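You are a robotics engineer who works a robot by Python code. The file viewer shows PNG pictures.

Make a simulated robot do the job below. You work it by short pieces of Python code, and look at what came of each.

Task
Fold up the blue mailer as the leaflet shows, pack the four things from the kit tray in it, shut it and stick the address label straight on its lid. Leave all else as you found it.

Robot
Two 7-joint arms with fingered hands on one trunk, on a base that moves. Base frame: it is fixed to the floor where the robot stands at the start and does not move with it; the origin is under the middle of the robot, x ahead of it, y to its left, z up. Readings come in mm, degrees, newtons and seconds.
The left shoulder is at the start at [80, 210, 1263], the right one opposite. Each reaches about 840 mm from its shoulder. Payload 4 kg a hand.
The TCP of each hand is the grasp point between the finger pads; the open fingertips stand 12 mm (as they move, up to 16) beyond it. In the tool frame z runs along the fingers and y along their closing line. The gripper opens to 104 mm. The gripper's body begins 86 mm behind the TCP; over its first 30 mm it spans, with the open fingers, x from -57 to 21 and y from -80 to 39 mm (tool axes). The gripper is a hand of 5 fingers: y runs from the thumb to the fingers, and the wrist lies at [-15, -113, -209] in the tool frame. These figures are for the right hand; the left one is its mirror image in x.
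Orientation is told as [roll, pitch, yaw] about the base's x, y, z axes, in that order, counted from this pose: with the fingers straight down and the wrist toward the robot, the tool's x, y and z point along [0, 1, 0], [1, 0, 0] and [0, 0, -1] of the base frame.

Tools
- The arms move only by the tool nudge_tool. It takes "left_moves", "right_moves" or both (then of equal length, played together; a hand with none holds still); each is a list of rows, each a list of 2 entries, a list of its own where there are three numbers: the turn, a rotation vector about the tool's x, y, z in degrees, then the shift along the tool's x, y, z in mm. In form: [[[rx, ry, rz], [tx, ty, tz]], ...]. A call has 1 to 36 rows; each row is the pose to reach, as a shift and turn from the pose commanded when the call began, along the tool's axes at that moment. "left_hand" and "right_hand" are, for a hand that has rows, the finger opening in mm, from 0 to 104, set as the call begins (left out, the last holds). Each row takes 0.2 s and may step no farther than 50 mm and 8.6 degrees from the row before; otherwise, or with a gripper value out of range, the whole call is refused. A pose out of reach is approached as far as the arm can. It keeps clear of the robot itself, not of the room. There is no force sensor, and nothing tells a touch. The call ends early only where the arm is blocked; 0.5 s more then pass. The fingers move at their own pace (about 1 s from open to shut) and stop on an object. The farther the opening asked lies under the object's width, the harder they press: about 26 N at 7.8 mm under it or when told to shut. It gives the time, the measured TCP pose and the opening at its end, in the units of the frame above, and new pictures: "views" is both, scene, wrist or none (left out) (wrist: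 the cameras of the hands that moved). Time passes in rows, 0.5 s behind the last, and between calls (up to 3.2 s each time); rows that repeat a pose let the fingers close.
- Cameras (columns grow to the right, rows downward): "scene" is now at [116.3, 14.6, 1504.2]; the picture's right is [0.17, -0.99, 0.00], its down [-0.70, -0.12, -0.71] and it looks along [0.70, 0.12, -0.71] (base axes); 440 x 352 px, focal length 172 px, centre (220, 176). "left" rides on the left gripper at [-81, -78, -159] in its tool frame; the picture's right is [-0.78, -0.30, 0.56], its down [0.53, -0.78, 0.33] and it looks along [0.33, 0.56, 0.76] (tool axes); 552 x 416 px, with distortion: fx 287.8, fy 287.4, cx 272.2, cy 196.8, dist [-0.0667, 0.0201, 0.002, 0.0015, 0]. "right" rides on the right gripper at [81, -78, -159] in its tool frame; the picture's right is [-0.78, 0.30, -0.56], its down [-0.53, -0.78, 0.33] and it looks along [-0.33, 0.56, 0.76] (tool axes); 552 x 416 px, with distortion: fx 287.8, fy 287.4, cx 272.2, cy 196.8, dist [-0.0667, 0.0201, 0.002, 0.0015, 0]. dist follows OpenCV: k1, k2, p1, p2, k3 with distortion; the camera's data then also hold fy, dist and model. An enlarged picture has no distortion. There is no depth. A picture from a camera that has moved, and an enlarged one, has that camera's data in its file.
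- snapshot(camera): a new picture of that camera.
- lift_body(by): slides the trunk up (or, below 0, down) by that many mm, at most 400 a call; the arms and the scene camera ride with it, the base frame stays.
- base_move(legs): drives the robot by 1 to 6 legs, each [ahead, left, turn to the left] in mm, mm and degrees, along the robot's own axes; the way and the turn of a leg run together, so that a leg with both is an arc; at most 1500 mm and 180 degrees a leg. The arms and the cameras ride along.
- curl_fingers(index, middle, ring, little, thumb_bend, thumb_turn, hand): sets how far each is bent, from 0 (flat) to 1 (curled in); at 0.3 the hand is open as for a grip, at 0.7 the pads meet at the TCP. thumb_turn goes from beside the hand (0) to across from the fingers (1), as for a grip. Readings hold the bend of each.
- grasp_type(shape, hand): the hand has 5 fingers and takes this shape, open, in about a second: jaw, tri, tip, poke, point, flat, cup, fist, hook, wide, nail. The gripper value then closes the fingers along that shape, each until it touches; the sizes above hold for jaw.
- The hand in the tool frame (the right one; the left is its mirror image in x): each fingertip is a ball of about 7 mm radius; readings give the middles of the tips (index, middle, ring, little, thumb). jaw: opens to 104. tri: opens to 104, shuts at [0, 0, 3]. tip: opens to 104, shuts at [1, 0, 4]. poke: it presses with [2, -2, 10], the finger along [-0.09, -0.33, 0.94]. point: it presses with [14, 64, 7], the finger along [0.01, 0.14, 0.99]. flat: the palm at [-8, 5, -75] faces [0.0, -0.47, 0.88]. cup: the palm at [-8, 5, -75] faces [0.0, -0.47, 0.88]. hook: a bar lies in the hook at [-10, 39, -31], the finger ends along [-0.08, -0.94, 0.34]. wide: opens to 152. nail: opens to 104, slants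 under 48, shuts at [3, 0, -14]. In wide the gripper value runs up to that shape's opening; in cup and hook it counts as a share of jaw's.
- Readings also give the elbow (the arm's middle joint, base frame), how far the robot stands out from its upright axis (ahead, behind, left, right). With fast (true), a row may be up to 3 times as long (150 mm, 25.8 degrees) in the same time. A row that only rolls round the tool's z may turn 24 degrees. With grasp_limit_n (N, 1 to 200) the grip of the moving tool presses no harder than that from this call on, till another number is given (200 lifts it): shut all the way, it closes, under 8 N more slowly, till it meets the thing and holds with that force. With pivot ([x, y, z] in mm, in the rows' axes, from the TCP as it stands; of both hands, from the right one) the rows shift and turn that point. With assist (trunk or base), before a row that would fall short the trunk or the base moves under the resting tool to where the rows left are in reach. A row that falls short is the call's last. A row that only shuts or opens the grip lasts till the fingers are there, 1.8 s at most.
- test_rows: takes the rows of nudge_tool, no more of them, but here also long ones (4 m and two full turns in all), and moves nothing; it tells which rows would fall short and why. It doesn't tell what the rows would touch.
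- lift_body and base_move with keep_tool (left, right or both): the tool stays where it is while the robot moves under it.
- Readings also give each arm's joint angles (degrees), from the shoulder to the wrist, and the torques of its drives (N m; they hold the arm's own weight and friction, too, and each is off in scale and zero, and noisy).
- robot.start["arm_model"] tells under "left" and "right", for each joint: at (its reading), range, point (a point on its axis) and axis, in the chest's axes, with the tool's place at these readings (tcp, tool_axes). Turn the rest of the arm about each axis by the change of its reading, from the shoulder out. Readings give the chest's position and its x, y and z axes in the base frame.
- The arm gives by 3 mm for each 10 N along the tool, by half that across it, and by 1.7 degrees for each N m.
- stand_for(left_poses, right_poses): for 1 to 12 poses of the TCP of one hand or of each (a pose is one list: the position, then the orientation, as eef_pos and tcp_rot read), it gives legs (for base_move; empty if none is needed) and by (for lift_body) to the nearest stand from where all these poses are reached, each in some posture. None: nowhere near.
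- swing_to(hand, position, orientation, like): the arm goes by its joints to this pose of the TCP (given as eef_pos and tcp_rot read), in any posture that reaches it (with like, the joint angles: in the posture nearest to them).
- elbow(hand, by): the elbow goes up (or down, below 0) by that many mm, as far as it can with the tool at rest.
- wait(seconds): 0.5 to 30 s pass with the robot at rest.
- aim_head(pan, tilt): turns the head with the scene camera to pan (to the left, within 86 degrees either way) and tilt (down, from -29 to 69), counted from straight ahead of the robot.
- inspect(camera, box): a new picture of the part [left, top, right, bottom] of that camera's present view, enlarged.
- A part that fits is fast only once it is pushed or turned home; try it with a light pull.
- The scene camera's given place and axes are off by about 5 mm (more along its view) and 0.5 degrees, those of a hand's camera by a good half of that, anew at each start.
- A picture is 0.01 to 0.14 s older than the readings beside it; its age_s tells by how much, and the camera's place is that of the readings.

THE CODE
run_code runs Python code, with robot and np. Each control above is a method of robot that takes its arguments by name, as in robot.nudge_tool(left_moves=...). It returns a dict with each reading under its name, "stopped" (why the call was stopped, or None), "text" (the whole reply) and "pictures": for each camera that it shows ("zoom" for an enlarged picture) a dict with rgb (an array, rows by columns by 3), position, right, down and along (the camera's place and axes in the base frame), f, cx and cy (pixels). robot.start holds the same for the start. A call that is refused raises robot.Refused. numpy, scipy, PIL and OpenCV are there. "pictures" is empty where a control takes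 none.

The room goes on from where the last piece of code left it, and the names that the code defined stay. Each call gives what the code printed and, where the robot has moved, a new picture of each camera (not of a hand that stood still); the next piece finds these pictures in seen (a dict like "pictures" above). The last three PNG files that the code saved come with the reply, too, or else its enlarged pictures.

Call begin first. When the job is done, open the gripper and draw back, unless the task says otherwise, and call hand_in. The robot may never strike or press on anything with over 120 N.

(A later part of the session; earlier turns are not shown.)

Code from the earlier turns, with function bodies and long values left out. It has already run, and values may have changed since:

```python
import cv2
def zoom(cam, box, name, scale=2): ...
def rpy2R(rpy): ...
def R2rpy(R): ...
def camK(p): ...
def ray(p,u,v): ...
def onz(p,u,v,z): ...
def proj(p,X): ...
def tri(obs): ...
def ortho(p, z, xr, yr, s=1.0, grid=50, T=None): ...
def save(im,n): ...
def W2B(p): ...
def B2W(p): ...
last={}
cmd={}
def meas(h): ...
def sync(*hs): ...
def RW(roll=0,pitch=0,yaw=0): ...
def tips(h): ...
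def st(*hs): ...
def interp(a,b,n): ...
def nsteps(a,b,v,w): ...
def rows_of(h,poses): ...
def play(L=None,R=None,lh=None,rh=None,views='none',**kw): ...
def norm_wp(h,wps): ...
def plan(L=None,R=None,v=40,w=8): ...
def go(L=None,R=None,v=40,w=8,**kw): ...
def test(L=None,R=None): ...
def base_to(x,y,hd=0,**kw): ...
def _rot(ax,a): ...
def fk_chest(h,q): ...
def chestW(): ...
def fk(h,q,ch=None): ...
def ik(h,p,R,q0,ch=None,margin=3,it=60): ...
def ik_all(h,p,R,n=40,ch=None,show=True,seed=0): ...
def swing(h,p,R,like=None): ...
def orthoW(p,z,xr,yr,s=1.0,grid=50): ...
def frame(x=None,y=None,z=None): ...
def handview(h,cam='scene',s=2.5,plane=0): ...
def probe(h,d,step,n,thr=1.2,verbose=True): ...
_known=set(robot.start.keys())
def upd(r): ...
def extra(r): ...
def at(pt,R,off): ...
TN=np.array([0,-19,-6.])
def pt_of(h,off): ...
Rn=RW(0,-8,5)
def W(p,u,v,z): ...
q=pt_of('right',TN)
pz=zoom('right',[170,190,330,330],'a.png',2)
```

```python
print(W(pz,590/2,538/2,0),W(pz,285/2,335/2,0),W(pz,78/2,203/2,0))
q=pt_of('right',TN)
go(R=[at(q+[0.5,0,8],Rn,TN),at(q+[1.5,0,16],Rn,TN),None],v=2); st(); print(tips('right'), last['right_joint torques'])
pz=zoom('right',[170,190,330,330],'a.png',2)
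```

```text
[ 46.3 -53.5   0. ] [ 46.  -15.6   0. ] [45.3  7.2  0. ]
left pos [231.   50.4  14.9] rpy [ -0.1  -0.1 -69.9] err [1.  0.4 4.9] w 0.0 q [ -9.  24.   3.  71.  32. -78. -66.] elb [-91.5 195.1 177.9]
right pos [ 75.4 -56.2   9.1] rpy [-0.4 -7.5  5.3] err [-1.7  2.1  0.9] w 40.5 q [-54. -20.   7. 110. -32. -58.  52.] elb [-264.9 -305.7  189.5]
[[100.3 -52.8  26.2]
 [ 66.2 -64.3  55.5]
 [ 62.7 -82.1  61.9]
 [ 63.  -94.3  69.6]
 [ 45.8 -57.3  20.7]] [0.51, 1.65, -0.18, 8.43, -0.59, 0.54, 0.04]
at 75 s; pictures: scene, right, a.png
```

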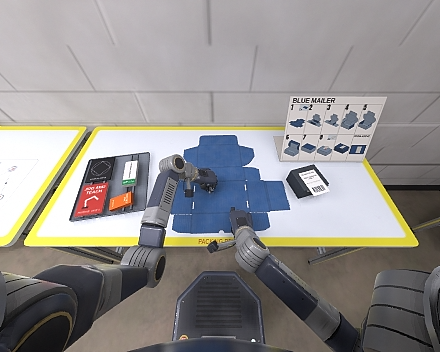

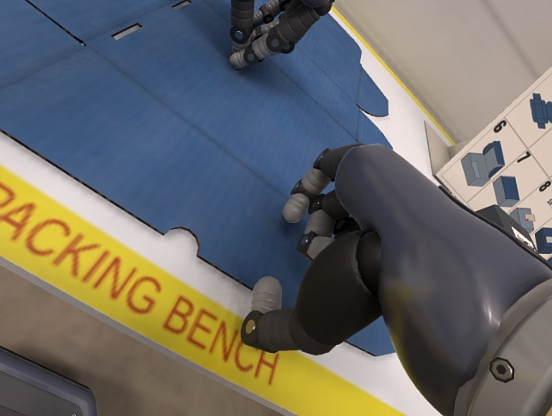

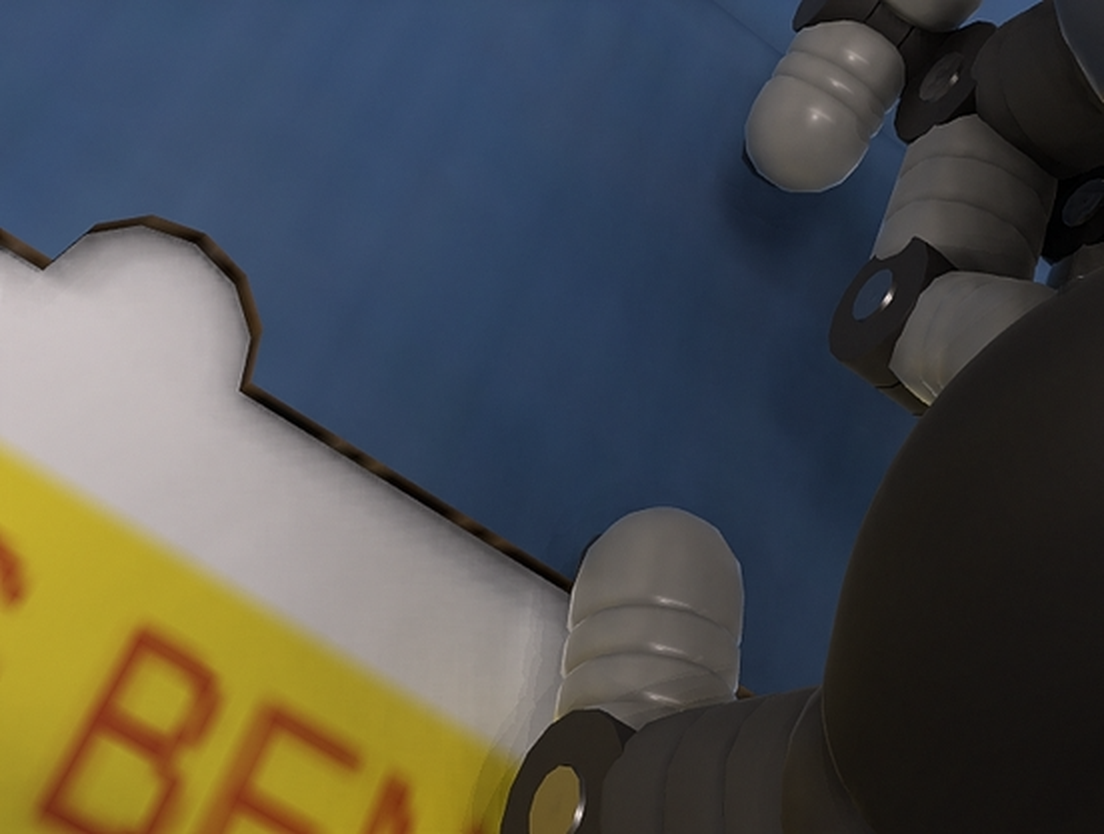

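```python
r=upd(robot.curl_fingers(index=1.0,hand='right')); print(last['right_fingertips'],last['right_bend'])
Rn=RW(0,5,0)
go(R=[at([34,-45,12],Rn,TN),at([34,-45,3],Rn,TN),None],v=10,w=4); st('right')
probe('right',[0,0,-1],1.5,8,thr=1.8)
print(tips('right'))
pz=zoom('right',[210,235,310,335],'a.png',2)
```

```text
[[6.0, -1.4, -32.2], [-7.6, -3.8, -47.2], [-25.0, -8.0, -54.1], [-37.3, -7.8, -61.8], [1.5, -27.8, -15.4]] [0.85, 0.93, 0.95, 0.96, 0.43, 1.0]
right pos [ 53.1 -44.1  -3.3] rpy [0.1 5.6 0.2] err [0.6 0.9 1.3] w 33.0 q [-52. -13.   6. 107. -22. -72.  49.] elb [-246.5 -276.   175.8]
[ 52.4 -45.   -6.1] e [-0.4  0.1 -0.1] df [1.4 0.  0.  0.  0. ] tq [0.6, 2.1, -0.4, 7.9, -0.5, 0.6, 0.1]
[ 52.4 -45.   -7.6] e [-1.2  0.7  1.5] df [1.4 0.  0.  0.  0. ] tq [-0.0, 3.1, -0.6, 8.4, -0.5, 0.4, 0.1]
[ 52.4 -45.   -9.1] e [-1.   0.6  0.6] df [1.4 0.  0.  0.  0. ] tq [0.6, 2.0, -0.6, 8.0, -0.5, 0.6, 0.1]
[ 52.4 -45.  -10.6] e [-2.2 -0.  -0.3] df [1.4 0.  0.  0.  0. ] tq [0.6, 2.1, -0.5, 8.0, -0.5, 0.5, 0.2]
[ 52.4 -45.  -12.1] e [-1.8  1.2  0.9] df [1.4 0.  0.  0.  0. ] tq [0.6, 1.9, -0.7, 7.0, -0.4, 0.5, 0.1]
[ 52.4 -45.  -13.6] e [-2.   1.4  2.2] df [1.4 0.  0.  0.  0. ] tq [0.9, 1.3, -0.6, 5.5, -0.3, 0.4, 0.1]
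[[ 50.5 -37.7  48.4]
 [ 51.7 -50.2  37.2]
 [ 48.3 -67.7  44.5]
 [ 49.3 -80.   52.2]
 [ 24.8 -41.3   7.8]]
at 81 s; pictures: scene, right, a.png
```

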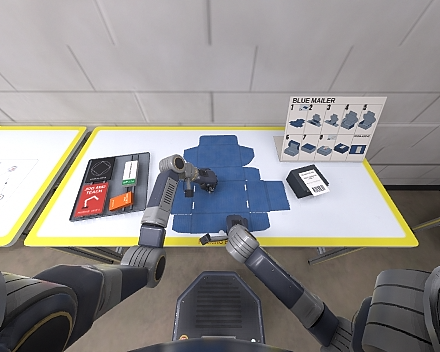

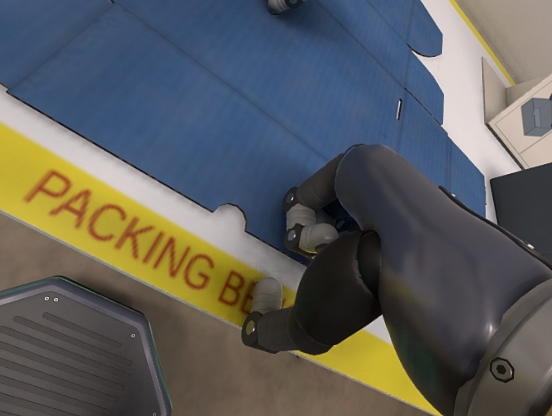

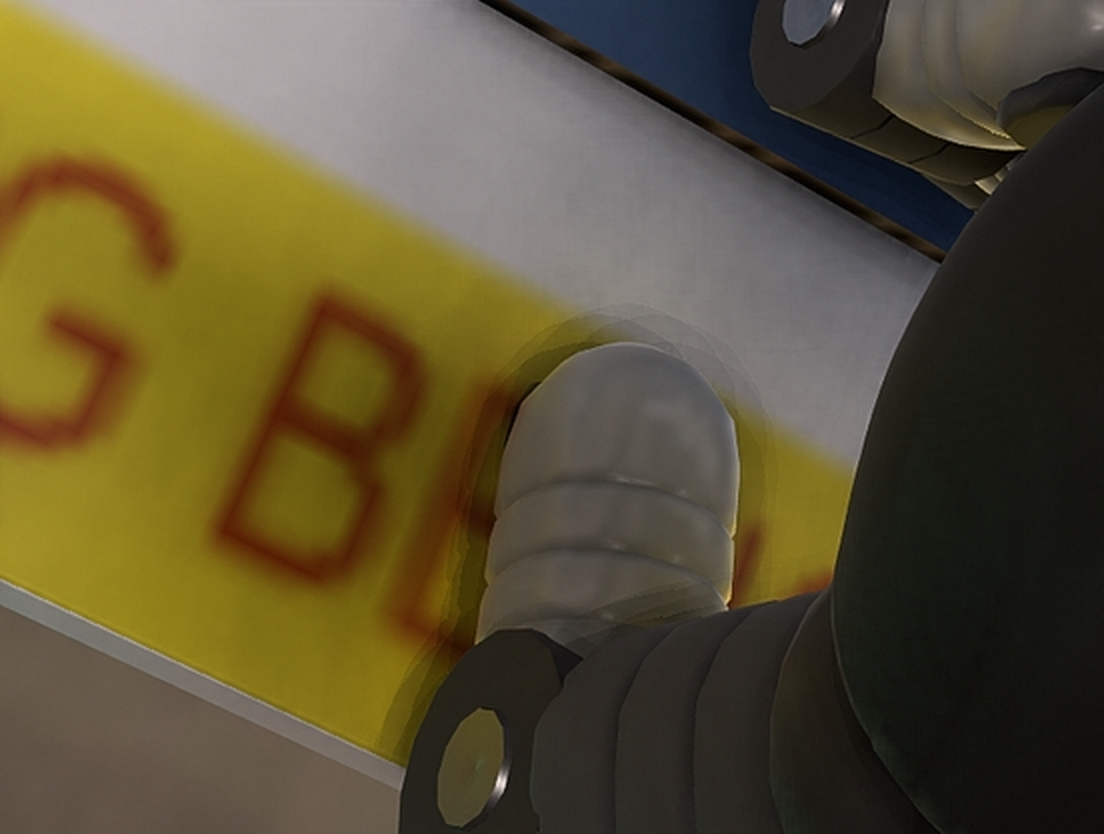

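```python
q=pt_of('right',TN)
ims=[]
for dx in (15,19,23):
    go(R=[at(q+[dx,0,0.5],Rn,TN),None],v=2); print(tips('right')[4], last['right_joint torques'])
    pz=robot.inspect(camera='right',box=[210,235,310,335])['pictures']['zoom']
    ims.append(pz['rgb'])
    ims.append(orthoW(pz,1,(10,79.33),(-86,6),6,10)[:416,:552])
ims=[cv2.resize(i,(552,416)) for i in ims]
save(np.vstack([np.hstack(ims[i:i+2]) for i in (0,2,4)]),'a.png')
```

```text
[ 39.5 -42.6   7.5] [1.06, 2.7, -0.22, 6.6, -0.39, 0.45, 0.05]
[ 43.2 -42.4   8.8] [0.99, 2.6, 0.14, 7.03, -0.44, 0.48, 0.05]
[ 46.4 -42.4   8.2] [1.05, 3.56, 0.29, 6.61, -0.66, 0.81, 0.1]
at 84 s; pictures: scene, right, a.png
```

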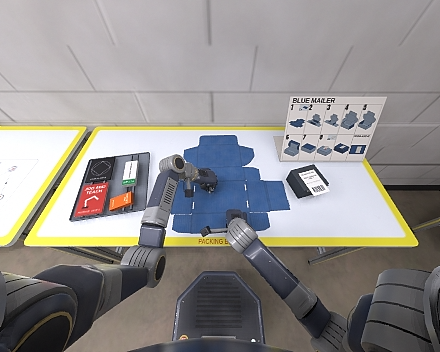

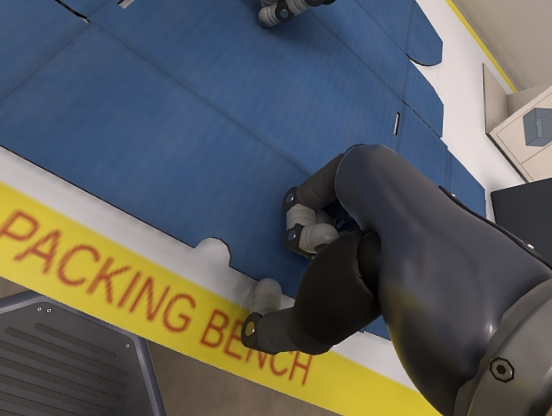

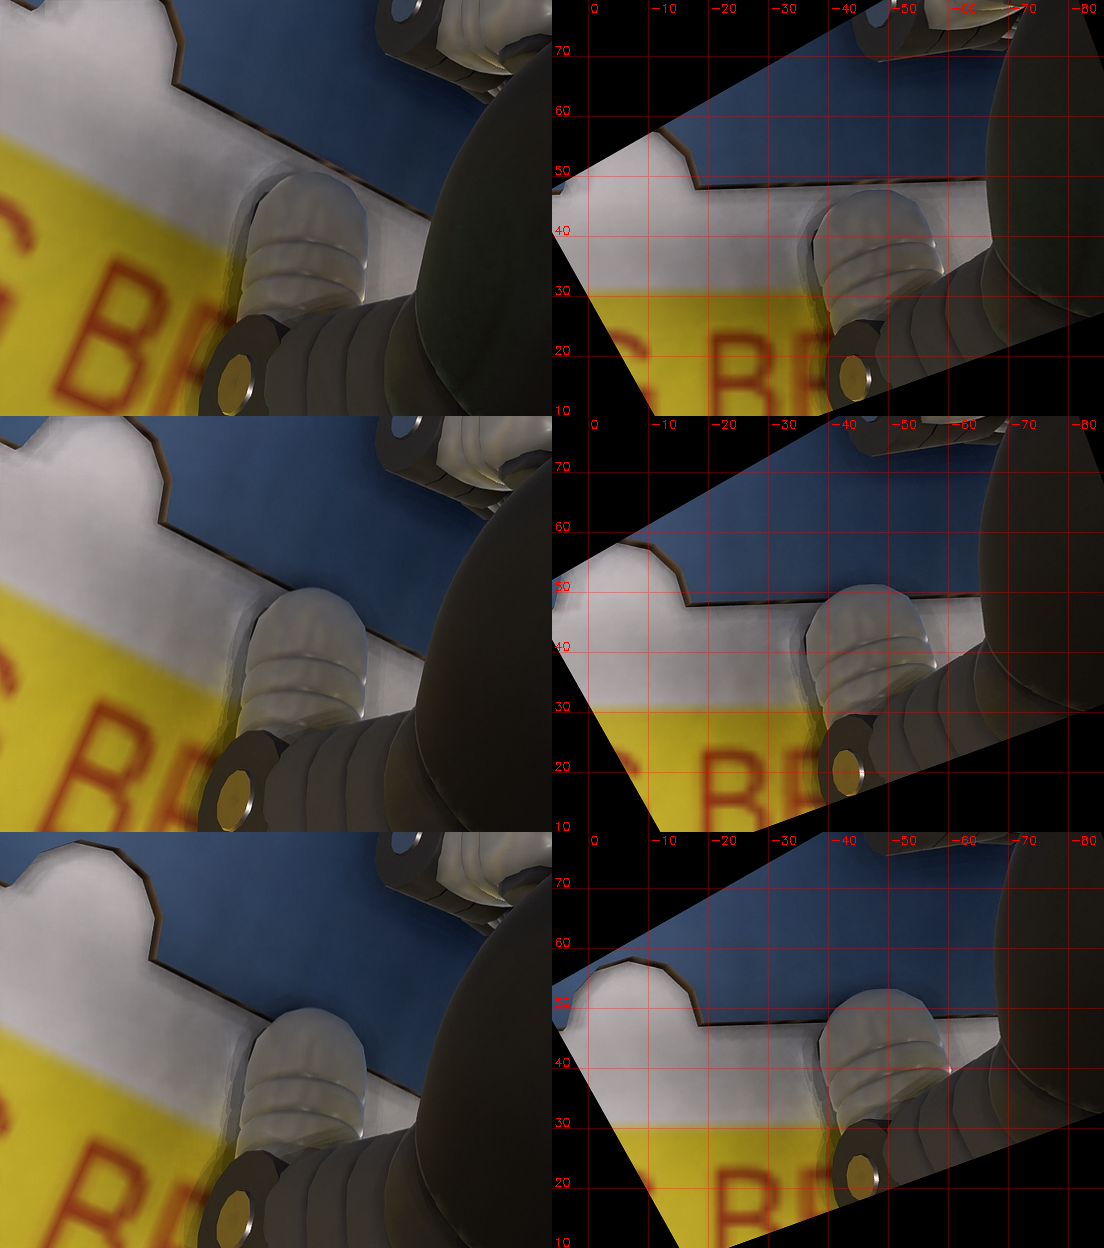

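```python
q=pt_of('right',TN)
ims=[]
for d in ([1.5,0,0],[2,0,5],[3,0,11]):
    go(R=[at(q+d,Rn,TN),None],v=1.5); print(tips('right')[4], last['right_joint torques'])
    pz=robot.inspect(camera='right',box=[210,235,310,335])['pictures']['zoom']
    ims.append(pz['rgb'])
    ims.append(orthoW(pz,1,(10,79.33),(-86,6),6,10)[:416,:552])
ims=[cv2.resize(i,(552,416)) for i in ims]
save(np.vstack([np.hstack(ims[i:i+2]) for i in (0,2,4)]),'a.png')
```

```text
[ 45.2 -42.6   9.2] [1.43, 4.38, 0.76, 6.75, -0.94, 1.2, 0.13]
[ 47.  -42.2   7.8] [0.93, 4.05, 0.18, 8.65, -0.86, 1.16, 0.22]
[ 48.8 -44.4  13.9] [1.13, 5.52, 0.34, 9.16, -0.75, 1.14, 0.09]
at 87 s; pictures: scene, right, a.png
```

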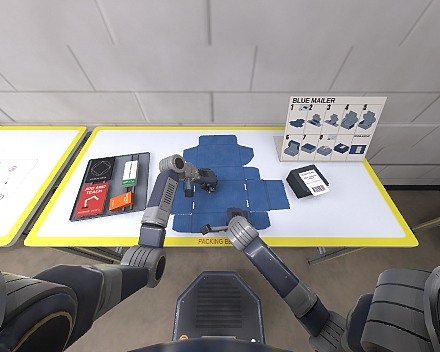

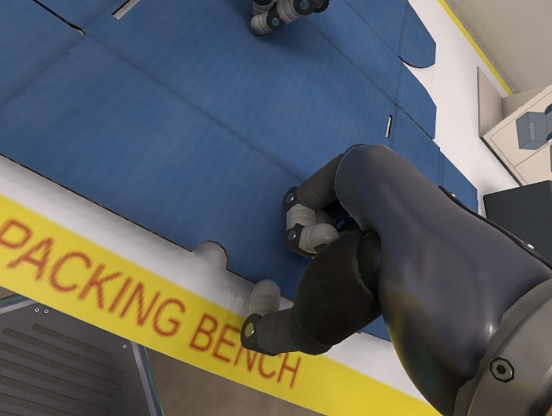

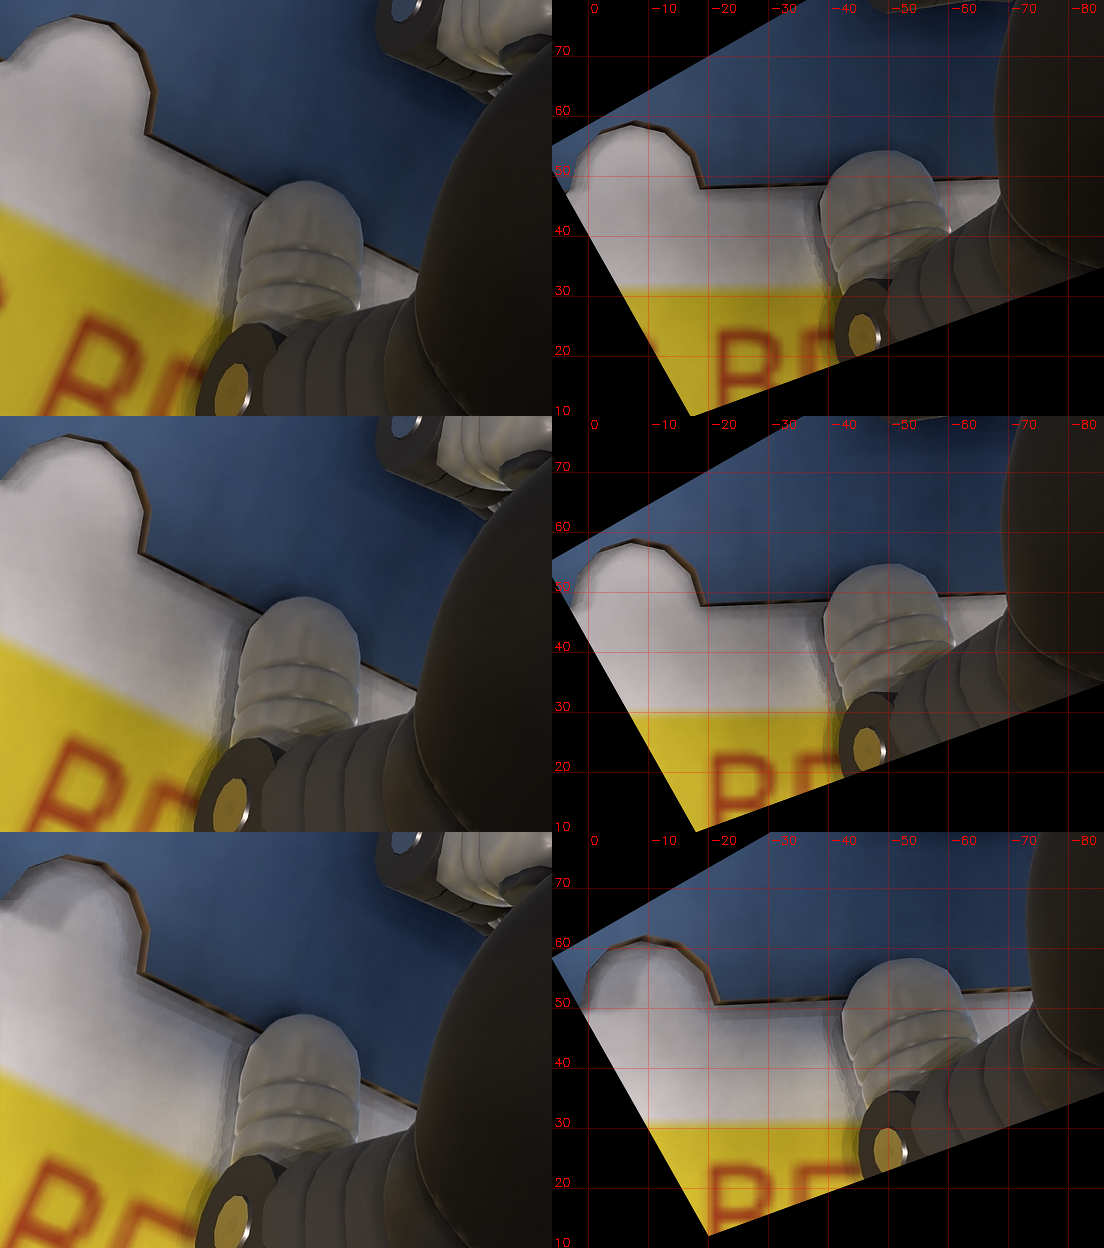

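```python
q=pt_of('right',TN); print(q)
Hn=q+82*np.array([np.cos(np.radians(4)),0,-np.sin(np.radians(4))]); print(Hn)
def arcF(th,r): return Hn+r*np.array([-np.cos(np.radians(th)),0,np.sin(np.radians(th))])
go(R=[at(arcF(t,82),RW(0,5+0.3*(t-4),0),TN) for t in range(7,56,3)]+[None],v=10); st(); print(last['right_joint torques'])
pz=zoom('right',[150,170,350,370],'a.png',2)
pz=zoom('scene',[160,160,280,250],'b.png',2)
```

```text
[ 60.  -45.    5.5]
[141.8 -45.   -0.2]
left pos [230.9  50.4  14.9] rpy [ -0.1  -0.1 -69.9] err [0.9 0.4 4.9] w 0.0 q [ -9.  24.   3.  71.  32. -78. -66.] elb [-90.7 195.7 181.5]
right pos [109.4 -43.   57.4] rpy [-0.1 20.3  0.1] err [-1.1  2.   2.7] w 33.4 q [-42.  10.  15. 102. -10. -97.  25.] elb [-170.7 -179.9  165.5]
[0.36, 6.55, -0.86, 7.57, -0.14, 0.44, 0.12]
at 91 s; pictures: scene, right, a.png, b.png
```

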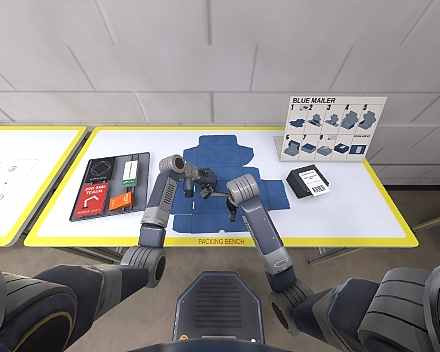

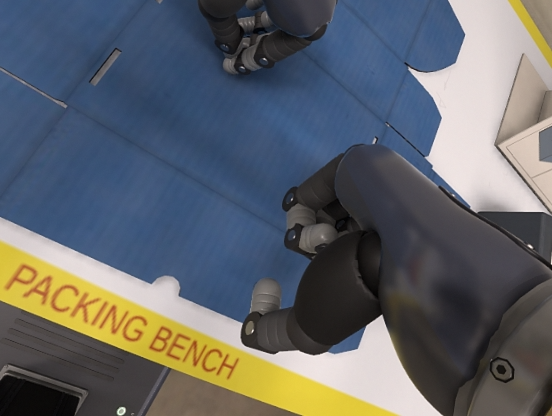

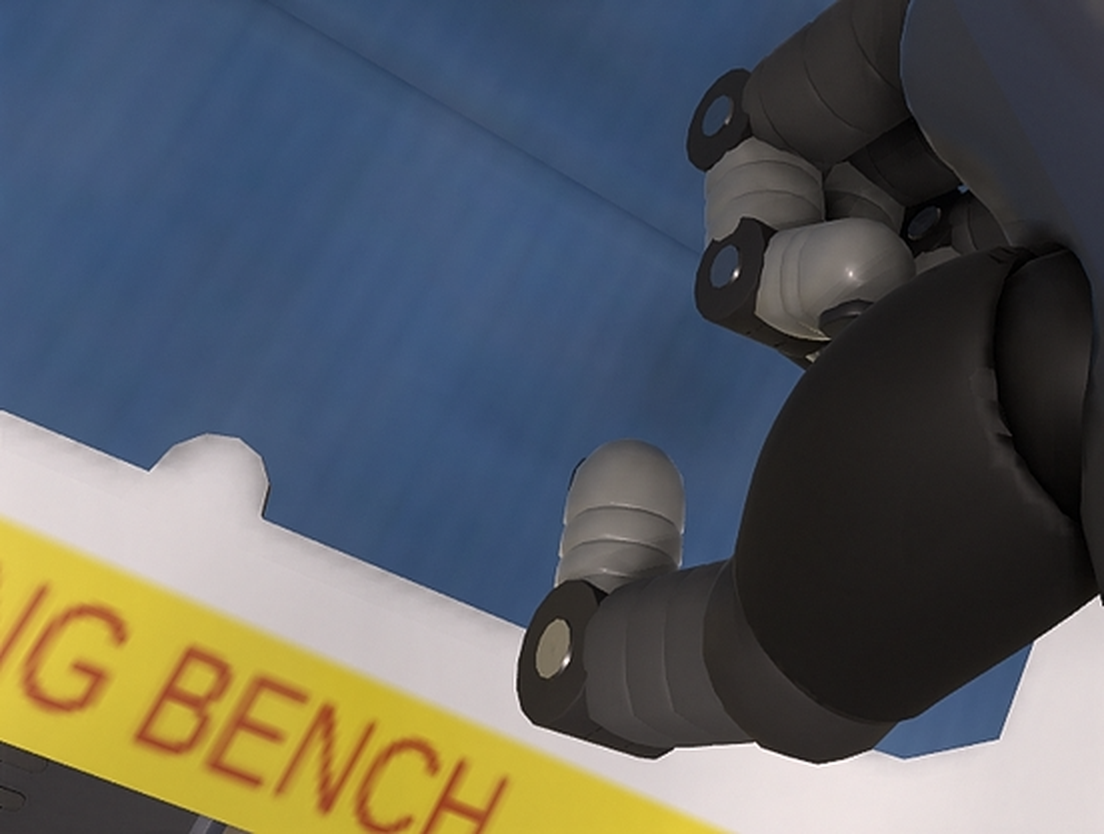

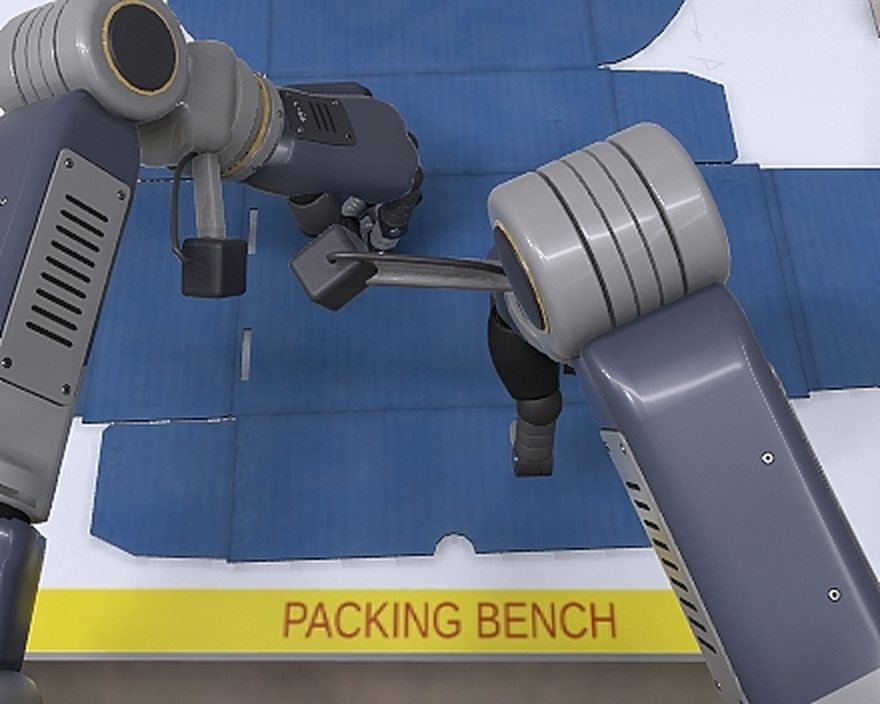

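```python
go(R=[at([10,-45,40],RW(0,-10,0),TN),at([-20,-45,15],RW(0,-35,0),TN),None],v=20); st('right')
pz1=zoom('right',[60,120,330,330],'a.png',2)
pz2=zoom('scene',[160,190,280,250],'b.png',2)
```

```text
right pos [ -3.7 -44.9  22.2] rpy [ -0.5 -34.9   0.4] err [-2.7  0.1  1.2] w 33.4 q [-66. -27. -18.  97. -82. -80. 106.] elb [-247.1 -348.4  201.9]
at 93 s; pictures: scene, right, a.png, b.png
```

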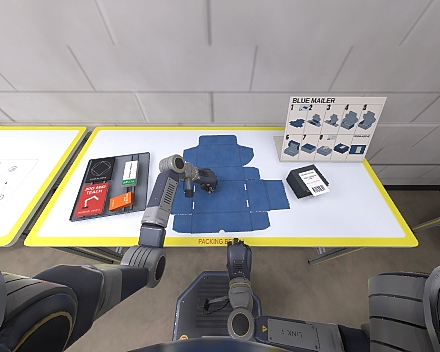

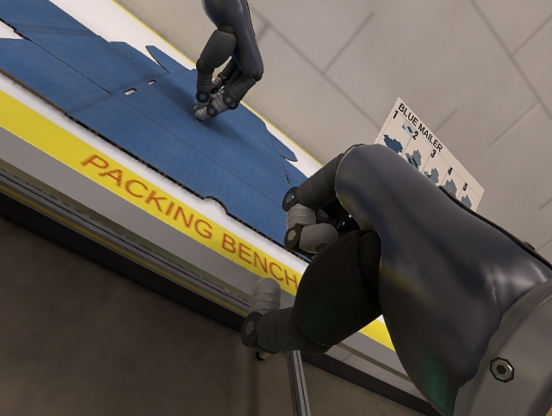

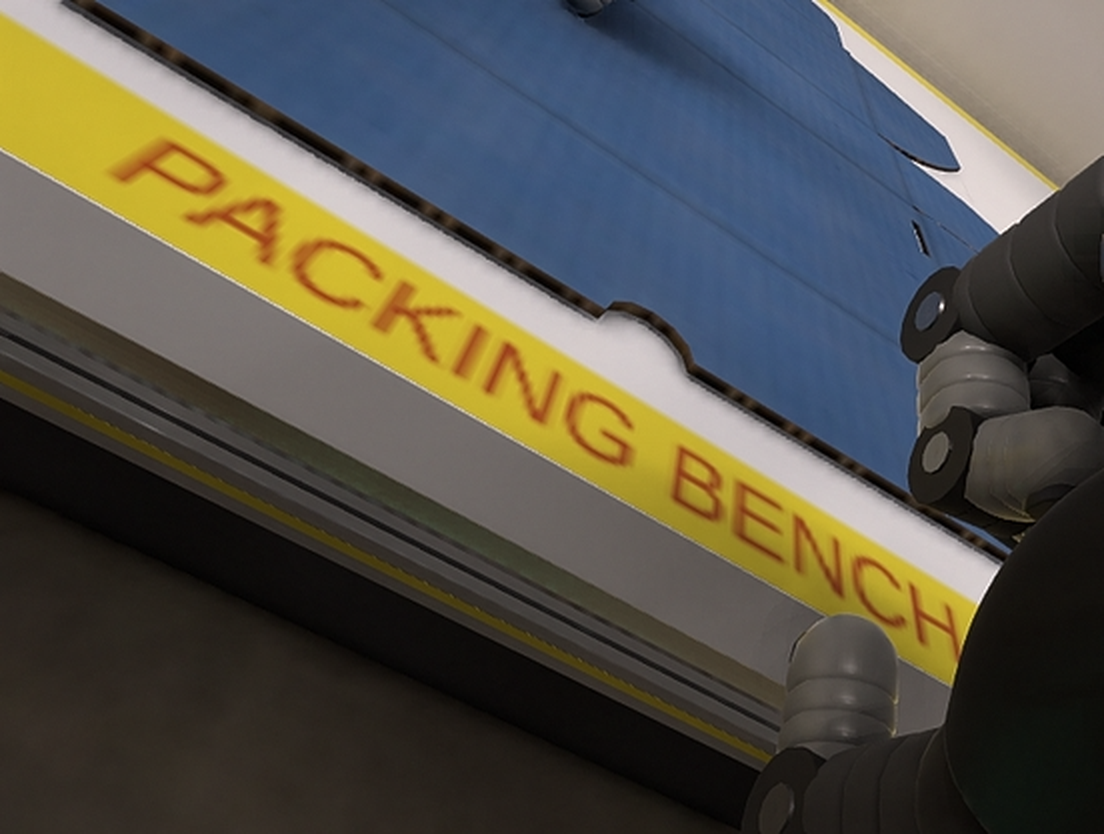

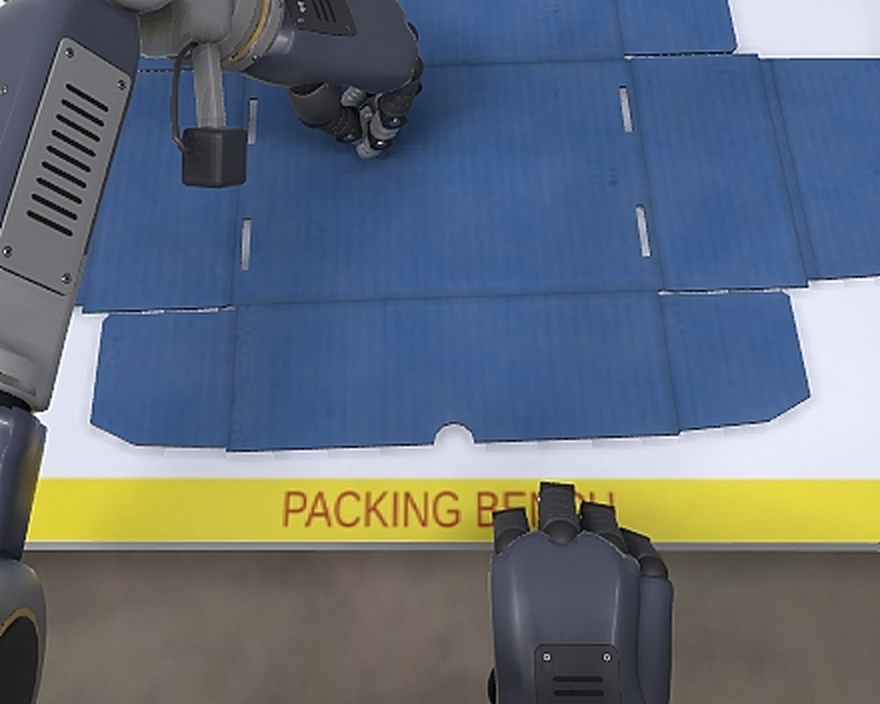

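```python
go(R=[at([20,-45,50],RW(0,0,0),TN)],v=20)
go(L=[([230,50,50],None)])
r=upd(robot.base_move(legs=[[-70,0,0]],keep_tool='both')); st(); 
sync()
go(L=[([228,50,50],RW(0,0,-90)),None,None],lh=90); go(L=[([228,50,20],None),None]); st('left'); print(tips('left'))
probe('left',[0,0,-1],2,9,thr=4.0)
print(tips('left'))
```

```text
left pos [230.9  49.7  50.2] rpy [ -0.3   0.2 -70.2] err [ 0.9 -0.3  0.2] w 0.0 q [ -8.  39.   2.  57.  32. -80. -66.] elb [-90.  190.7 213.3]
right pos [ 38.9 -43.6  43.7] rpy [0.  0.3 0. ] err [-0.1  1.4 -0.3] w 33.4 q [-50.  -6.  10. 109. -22. -75.  40.] elb [-296.  -239.8  164.9]
left pos [226.9  52.5  20. ] rpy [  0.3   0.2 -89.8] err [-1.1  2.5  0. ] w 91.1 q [ -6.  46.   0.  39.  37. -82. -89.] elb [-62.  195.5 238.9]
[[221.    0.3  16. ]
 [237.8   0.9  16. ]
 [254.4  -0.2  20.4]
 [269.9   0.4  36. ]
 [226.  105.6  17.8]]
[228.  50.  18.] e [-1.6 -0.8 -1.1] df [0. 0. 0. 0. 0.] tq [0.2, 10.8, 1.3, 8.7, 0.9, 0.1, 0.3]
[228.  50.  16.] e [-0.6 -2.3 -0.3] df [0. 0. 0. 0. 0.] tq [0.1, 10.9, 1.6, 8.5, 0.9, 0.1, 0.2]
[228.  50.  14.] e [-0.2 -0.2  1.5] df [0. 0. 0. 0. 0.] tq [0.2, 10.4, 1.7, 7.4, 0.7, 0.2, 0.2]
[228.  50.  12.] e [-0.1 -0.4  3.3] df [0. 0. 0. 0. 0.] tq [0.3, 9.6, 1.4, 6.8, 0.6, 0.3, 0.2]
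[228.  50.  10.] e [-0.1 -1.4  4. ] df [0.  0.5 0.  0.  0. ] tq [0.2, 9.4, 1.1, 6.3, 0.4, 0.4, 0.2]
[228.  50.   8.] e [-0.  -1.5  6. ] df [0.  1.1 0.  0.  0. ] tq [0.3, 8.0, 0.7, 5.0, 0.1, 0.7, 0.2]
[[220.8  -1.2  10.7]
 [237.   -1.5  10.7]
 [254.2  -1.8  15.1]
 [269.7  -1.   30.8]
 [226.1 104.1  11. ]]
at 103 s; pictures: scene, right, left
```

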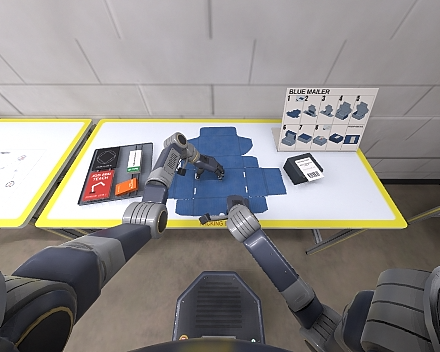

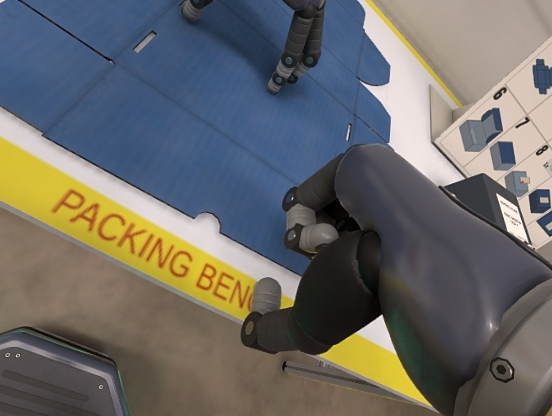

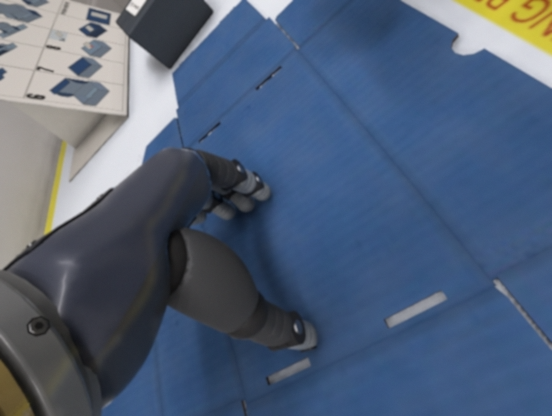

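```python
Rn=RW(0,3,0)
go(R=[at([40,-45,5],Rn,TN),at([40,-45,-1],Rn,TN),None],v=15); 
probe('right',[0,0,-1],1,6,thr=1.3)
q=pt_of('right',TN); print(q)
def snapR(box=[170,200,340,340]):
    return robot.inspect(camera='right',box=box)['pictures']['zoom']['rgb']
def mont(ims,n=2,name='a.png',sz=(552,416)):
    ims=[cv2.resize(i,sz) for i in ims]
    while len(ims)%n: ims.append(np.zeros_like(ims[0]))
    save(np.vstack([np.hstack(ims[i:i+n]) for i in range(0,len(ims),n)]),name)
ims=[]
go(R=[at([58,-45,q[2]+0.5],Rn,TN),None],v=2); print(tips('right')[4], last['right_joint torques'],last['right_fingertips'][4]); ims.append(snapR())
Hn=np.array([58+83,-45,-1.])
go(R=[at(arcF(t,82),Rn,TN) for t in (0,2,4,6,8,10)]+[None],v=10); print(tips('right')[4], last['right_joint torques'],last['right_fingertips'][4]); ims.append(snapR())
mont(ims)
```

```text
[ 58.7 -45.   -9. ] e [-1.  -0.3  0.1] df [0. 0. 0. 0. 0.] tq [0.5, 4.2, -0.6, 8.4, -0.4, 0.6, 0.1]
[ 58.7 -45.  -10. ] e [-1.1 -0.2  1.2] df [0. 0. 0. 0. 0.] tq [0.5, 5.0, -0.6, 8.1, -0.4, 0.6, 0.1]
[ 58.7 -45.  -11. ] e [0.5 0.4 0.3] df [0. 0. 0. 0. 0.] tq [0.4, 5.3, -0.6, 8.1, -0.4, 0.6, 0.1]
[ 58.7 -45.  -12. ] e [0.7 0.2 1.1] df [0. 0. 0. 0. 0.] tq [0.7, 4.5, -0.2, 7.1, -0.4, 0.3, 0.0]
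[ 58.7 -45.  -13. ] e [0.4 0.5 1.9] df [0. 0. 0. 0. 0.] tq [1.5, 3.7, 0.0, 5.9, -0.3, 0.4, 0.0]
[ 40. -45.  -6.]
[ 47.3 -44.5   9.3] [1.15, 5.29, 0.12, 6.99, -0.61, 0.92, 0.1] [0.4, -28.1, -15.2]
[ 51.9 -44.2  24.9] [0.44, 6.13, -0.58, 7.82, -0.41, 0.56, 0.08] [0.4, -28.1, -15.2]
at 111 s; pictures: scene, right, a.png
```

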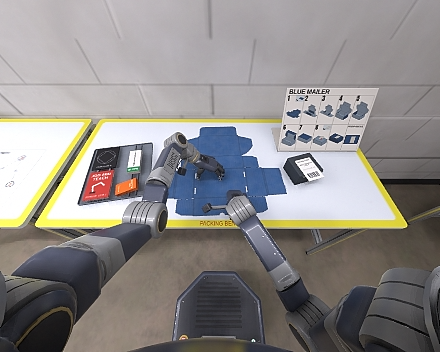

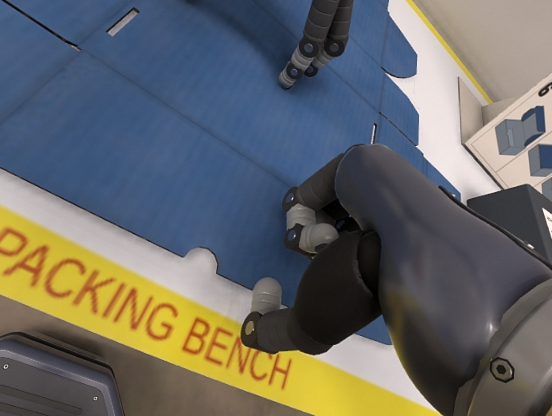

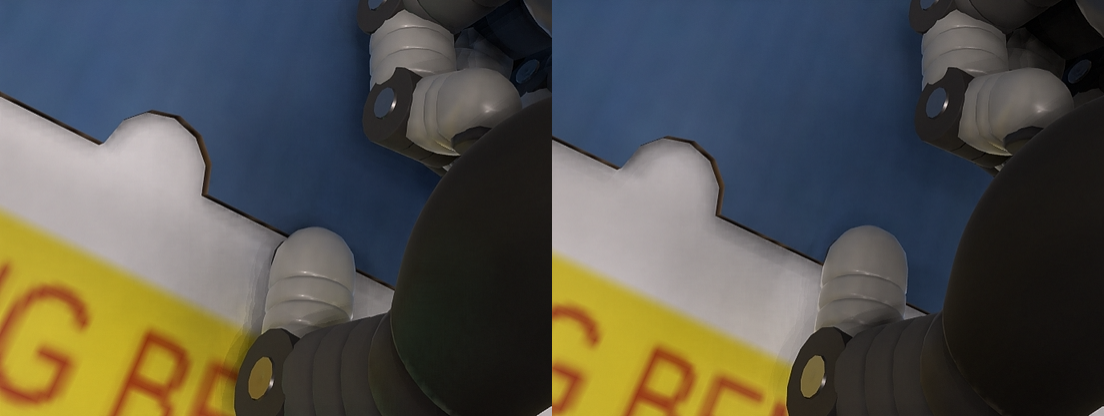

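```python
Rn=RW(0,0,0)
go(R=[at([40,-45,12],Rn,TN),at([40,-45,-1],Rn,TN),at([40,-45,-5.5],Rn,TN),None],v=8)
print(tips('right')[4], last['right_joint torques'])
for x in (57,59,61,63,65):
    go(R=[at([x,-45,-5.5],Rn,TN),None],v=3); print(x,tips('right')[4], last['right_joint torques'],last['right_fingertips'][4])
    if last['right_joint torques'][5]>1.6: break
ims=[snapR()]
Hn=np.array([x+83,-45,-1.])
go(R=[at(arcF(t,82.5),Rn,TN) for t in (0,2,4,6,8,10)]+[None],v=10); print(tips('right')[4], last['right_joint torques'],last['right_fingertips'][4]); ims.append(snapR())
mont(ims)
```

```text
[ 30.4 -43.    6.7] [1.54, 2.74, -0.01, 7.37, -0.32, 0.39, -0.02]
57 [ 47.4 -43.1   6.3] [1.45, 4.28, 0.15, 5.86, -0.28, 0.59, 0.02] [0.4, -28.1, -15.2]
59 [ 49.  -42.9   7.9] [1.24, 4.4, -0.07, 6.12, -0.5, 0.88, 0.08] [0.4, -28.1, -15.2]
61 [ 49.4 -43.4   8.9] [1.96, 5.28, 0.39, 6.03, -0.68, 1.05, 0.08] [0.9, -29.1, -15.2]
63 [ 50.5 -44.    8.4] [1.49, 5.03, 0.49, 6.26, -0.79, 1.16, 0.15] [0.9, -29.1, -15.2]
65 [ 53.8 -44.1   8.5] [1.12, 5.9, -0.03, 6.28, -0.75, 1.22, 0.19] [0.9, -29.1, -15.2]
[ 57.9 -43.8  25.2] [0.84, 6.06, -0.81, 8.4, -0.3, 0.6, 0.06] [0.9, -27.3, -15.7]
at 118 s; pictures: scene, right, a.png
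```

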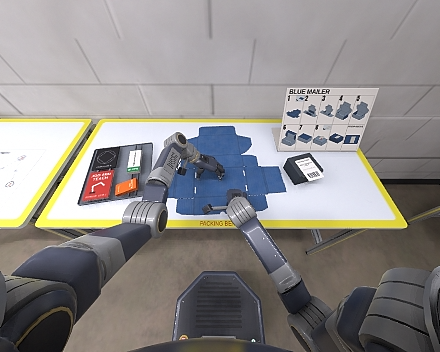

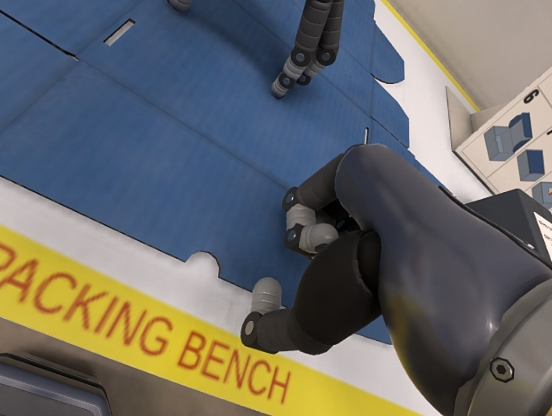

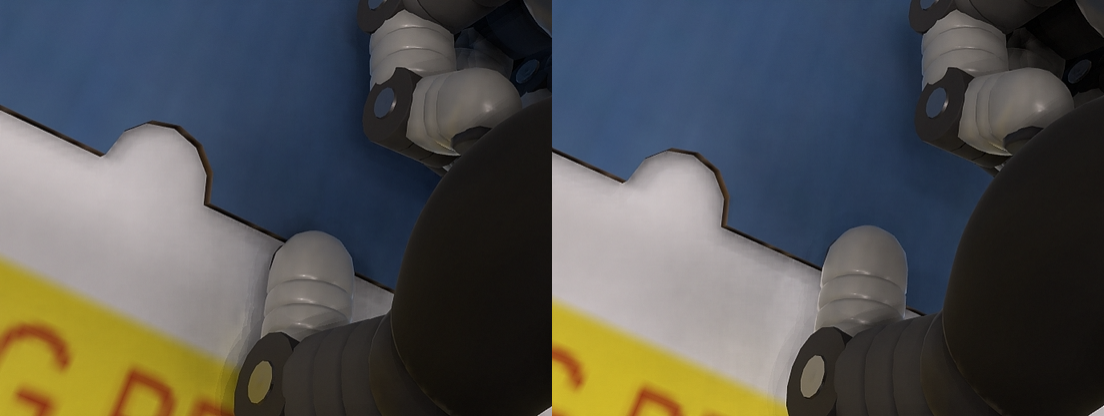

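```python
go(R=[at([30,-60,50],Rn,TN),([0,-250,100],RW(0,0,0))],v=30)
def sview(xr,yr,z=2,s=1.6,name='a.png',zs=(0,),grid=50,cam='scene'):
    pic=robot.snapshot(camera=cam)['pictures'][cam]
    cs=np.array([[a,b,c] for a in xr for b in yr for c in zs]); uv=proj(pic,W2B(cs)); H,Wd=pic['rgb'].shape[:2]
    box=[int(max(0,uv[:,0].min())),int(max(0,uv[:,1].min())),int(min(Wd,uv[:,0].max()+1)),int(min(H,uv[:,1].max()+1))]
    pz=robot.inspect(camera=cam,box=box)['pictures']['zoom']
    if name:
        if z is None: save(cv2.resize(pz['rgb'],None,fx=2,fy=2,interpolation=cv2.INTER_CUBIC),name)
        else: save(orthoW(pz,z,xr,yr,s,grid),name)
    return pz
pz=sview((-20,640),(-330,330))
```

```text
at 121 s; pictures: scene, right, a.png
```

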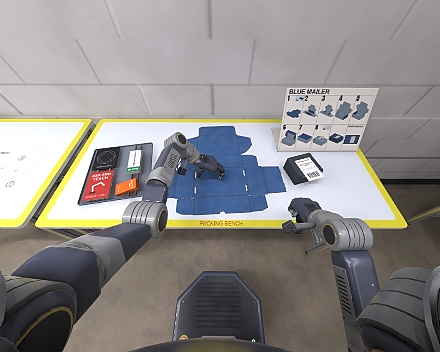

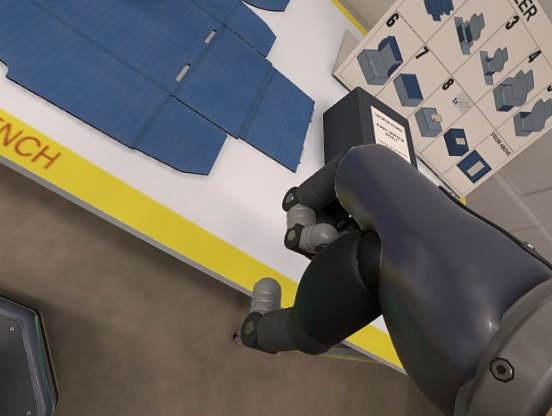

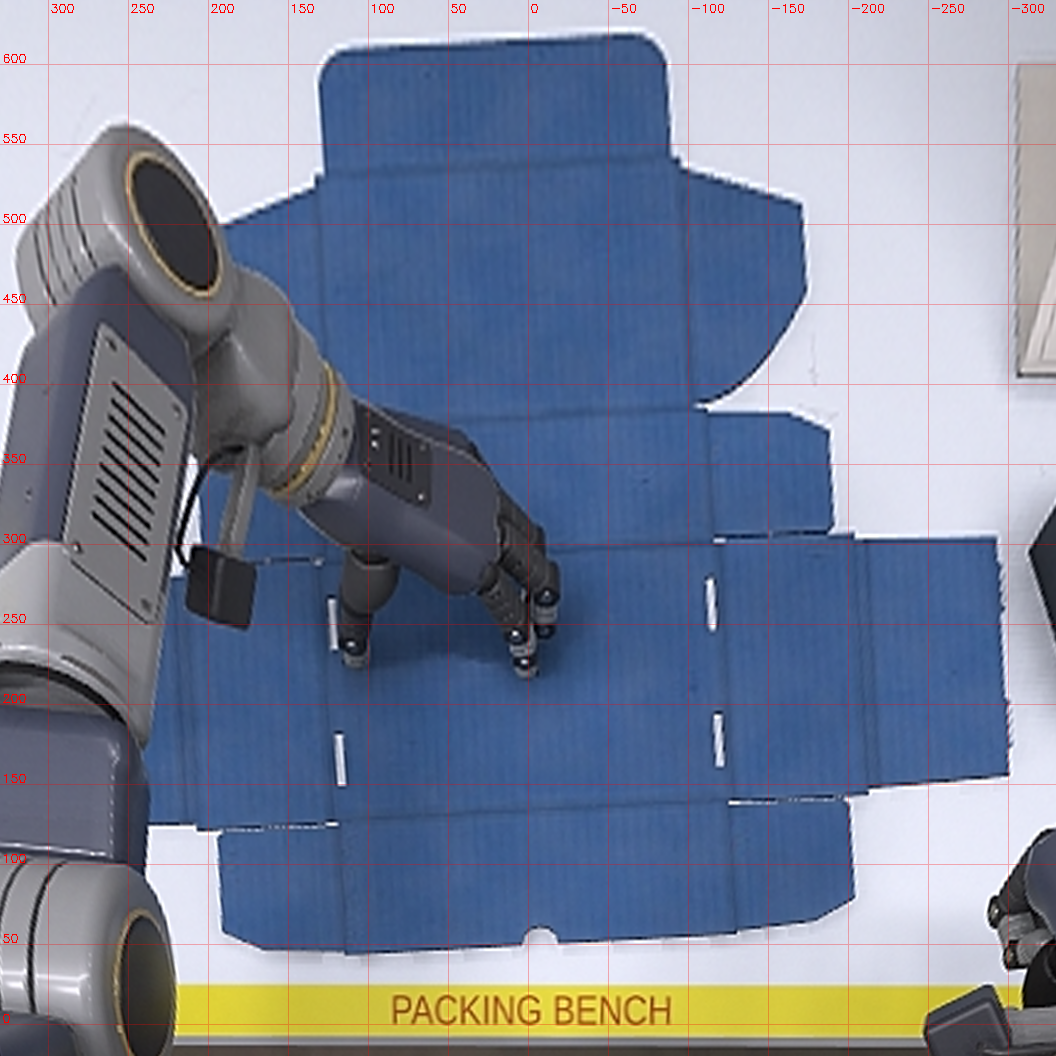

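```python
go(L=[([228,50,60],None),([150,120,90],RW(0,-20,-25))],v=30)
upd(robot.grasp_type(shape='jaw',hand='right'))
def paddle(h,b=0.3,tt=0.1,tb=0.5):
    upd(robot.curl_fingers(index=b,middle=b,ring=b,little=b,thumb_turn=tt,thumb_bend=tb,hand=h)); print(h,last[h+'_fingertips'],last[h+'_bend'])
paddle('left'); paddle('right')
FL=np.array([11,59,3.]); FR=np.array([-11,59,3.])
RL=RW(0,-20,-15); RR=RW(0,-20,15)
go(L=[at([240,85,50],RL,FL),at([240,85,16],RL,FL),None],R=[at([240,-85,50],RR,FR),at([240,-85,16],RR,FR),None],v=30); st(); print(tips('left'),tips('right'))
```

```text
left [[-6.4, 57.8, 3.5], [11.1, 59.5, 4.7], [28.1, 59.1, -0.3], [41.9, 55.2, -17.6], [-39.7, -36.7, -1.8]] [0.31, 0.3, 0.3, 0.32, 0.53, 0.76]
right [[6.0, 58.2, 2.8], [-10.7, 59.3, 3.9], [-27.6, 59.1, 0.1], [-43.0, 57.0, -18.6], [37.9, -36.5, -2.2]] [0.31, 0.3, 0.3, 0.31, 0.55, 0.77]
left pos [182.7  89.7   0.9] rpy [ -0.5 -20.1 -15.1] err [0.1 0.7 2.3] w 119.1 q [-15.  -0.   2.  86.   5. -29.  -6.] elb [-279.8  219.6  161.9]
right pos [182.3 -90.8  -0.5] rpy [ -0.2 -20.   15.3] err [-0.3 -1.8  0.9] w 113.6 q [-42.  -0.  30.  86.   6. -29.  -8.] elb [-282.5 -210.5  160. ]
[[234.6  69.   17.5]
 [241.1  85.4  16.8]
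 [243.6 102.4  21.3]
 [238.6 120.7  37.8]
 [126.9   2.6  59.9]] [[ 234.4  -70.3   16.8]
 [ 240.2  -86.1   16.2]
 [ 243.2 -102.7   19.7]
 [ 238.3 -121.2   36.6]
 [ 127.6   -6.3   45.6]]
at 130 s; pictures: scene, right, left
```

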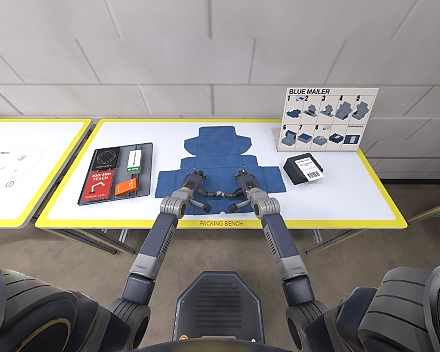

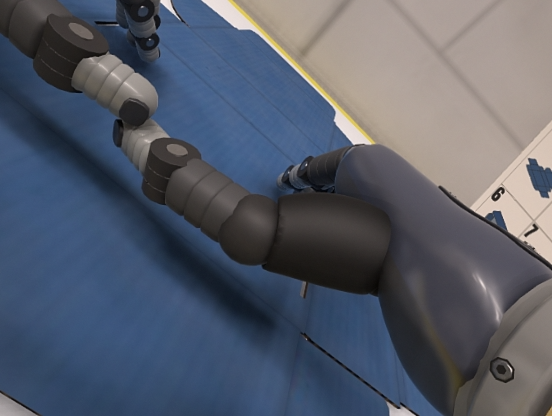

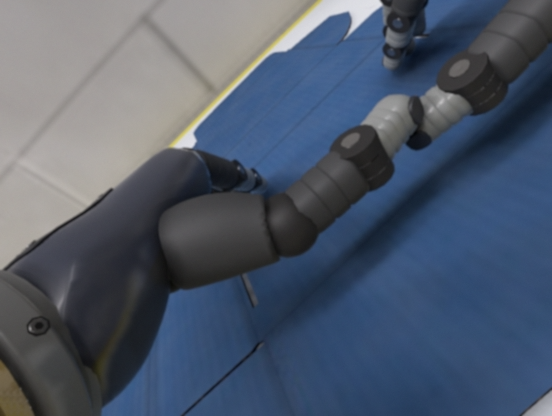

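```python
RL=RW(0,-20,-5); RR=RW(0,-20,5)
go(L=[at([240,130,35],RL,FL)],R=[at([240,-130,35],RR,FR)],v=15)
for h in ('left','right'): upd(robot.curl_fingers(thumb_bend=0.8,thumb_turn=0.2,hand=h))
upd(robot.wait(seconds=1))
print(last['left_fingertips'],last['right_fingertips'])
go(L=[at([240,90,16],RL,FL),None],R=[at([240,-90,16],RR,FR),None],v=15); st(); print(tips('left'),tips('right'))
```

```text
[[-6.4, 57.8, 3.5], [11.1, 59.5, 4.7], [28.1, 59.1, -0.3], [44.3, 55.8, -19.3], [-69.2, 19.7, -37.2]] [[6.0, 58.2, 2.8], [-10.7, 59.3, 3.9], [-27.6, 59.1, 0.1], [-44.2, 55.9, -19.0], [68.8, 21.2, -37.4]]
left pos [181.6  84.1  -1.4] rpy [  0.3 -19.8  -5.1] err [-1.2  0.2 -0. ] w 70.0 q [-18.   0.  -3.  85. -25. -32.  30.] elb [-277.7  219.7  160. ]
right pos [183.  -84.1   1.1] rpy [  0.1 -20.1   4.9] err [ 0.2 -0.1  2.5] w 69.3 q [-44.   0.  25.  86. -24. -32.  29.] elb [-281.5 -212.4  162.5]
[[236.4  72.8  14.9]
 [239.9  90.1  14.4]
 [239.3 107.2  19. ]
 [231.2 124.1  35.9]
 [181.5  14.5  39.9]] [[ 237.9  -73.3   18.5]
 [ 240.7  -89.8   17.8]
 [ 240.7 -106.8   21.3]
 [ 232.6 -124.2   38.1]
 [ 184.1  -15.    43.6]]
at 136 s; pictures: scene, right, left
```

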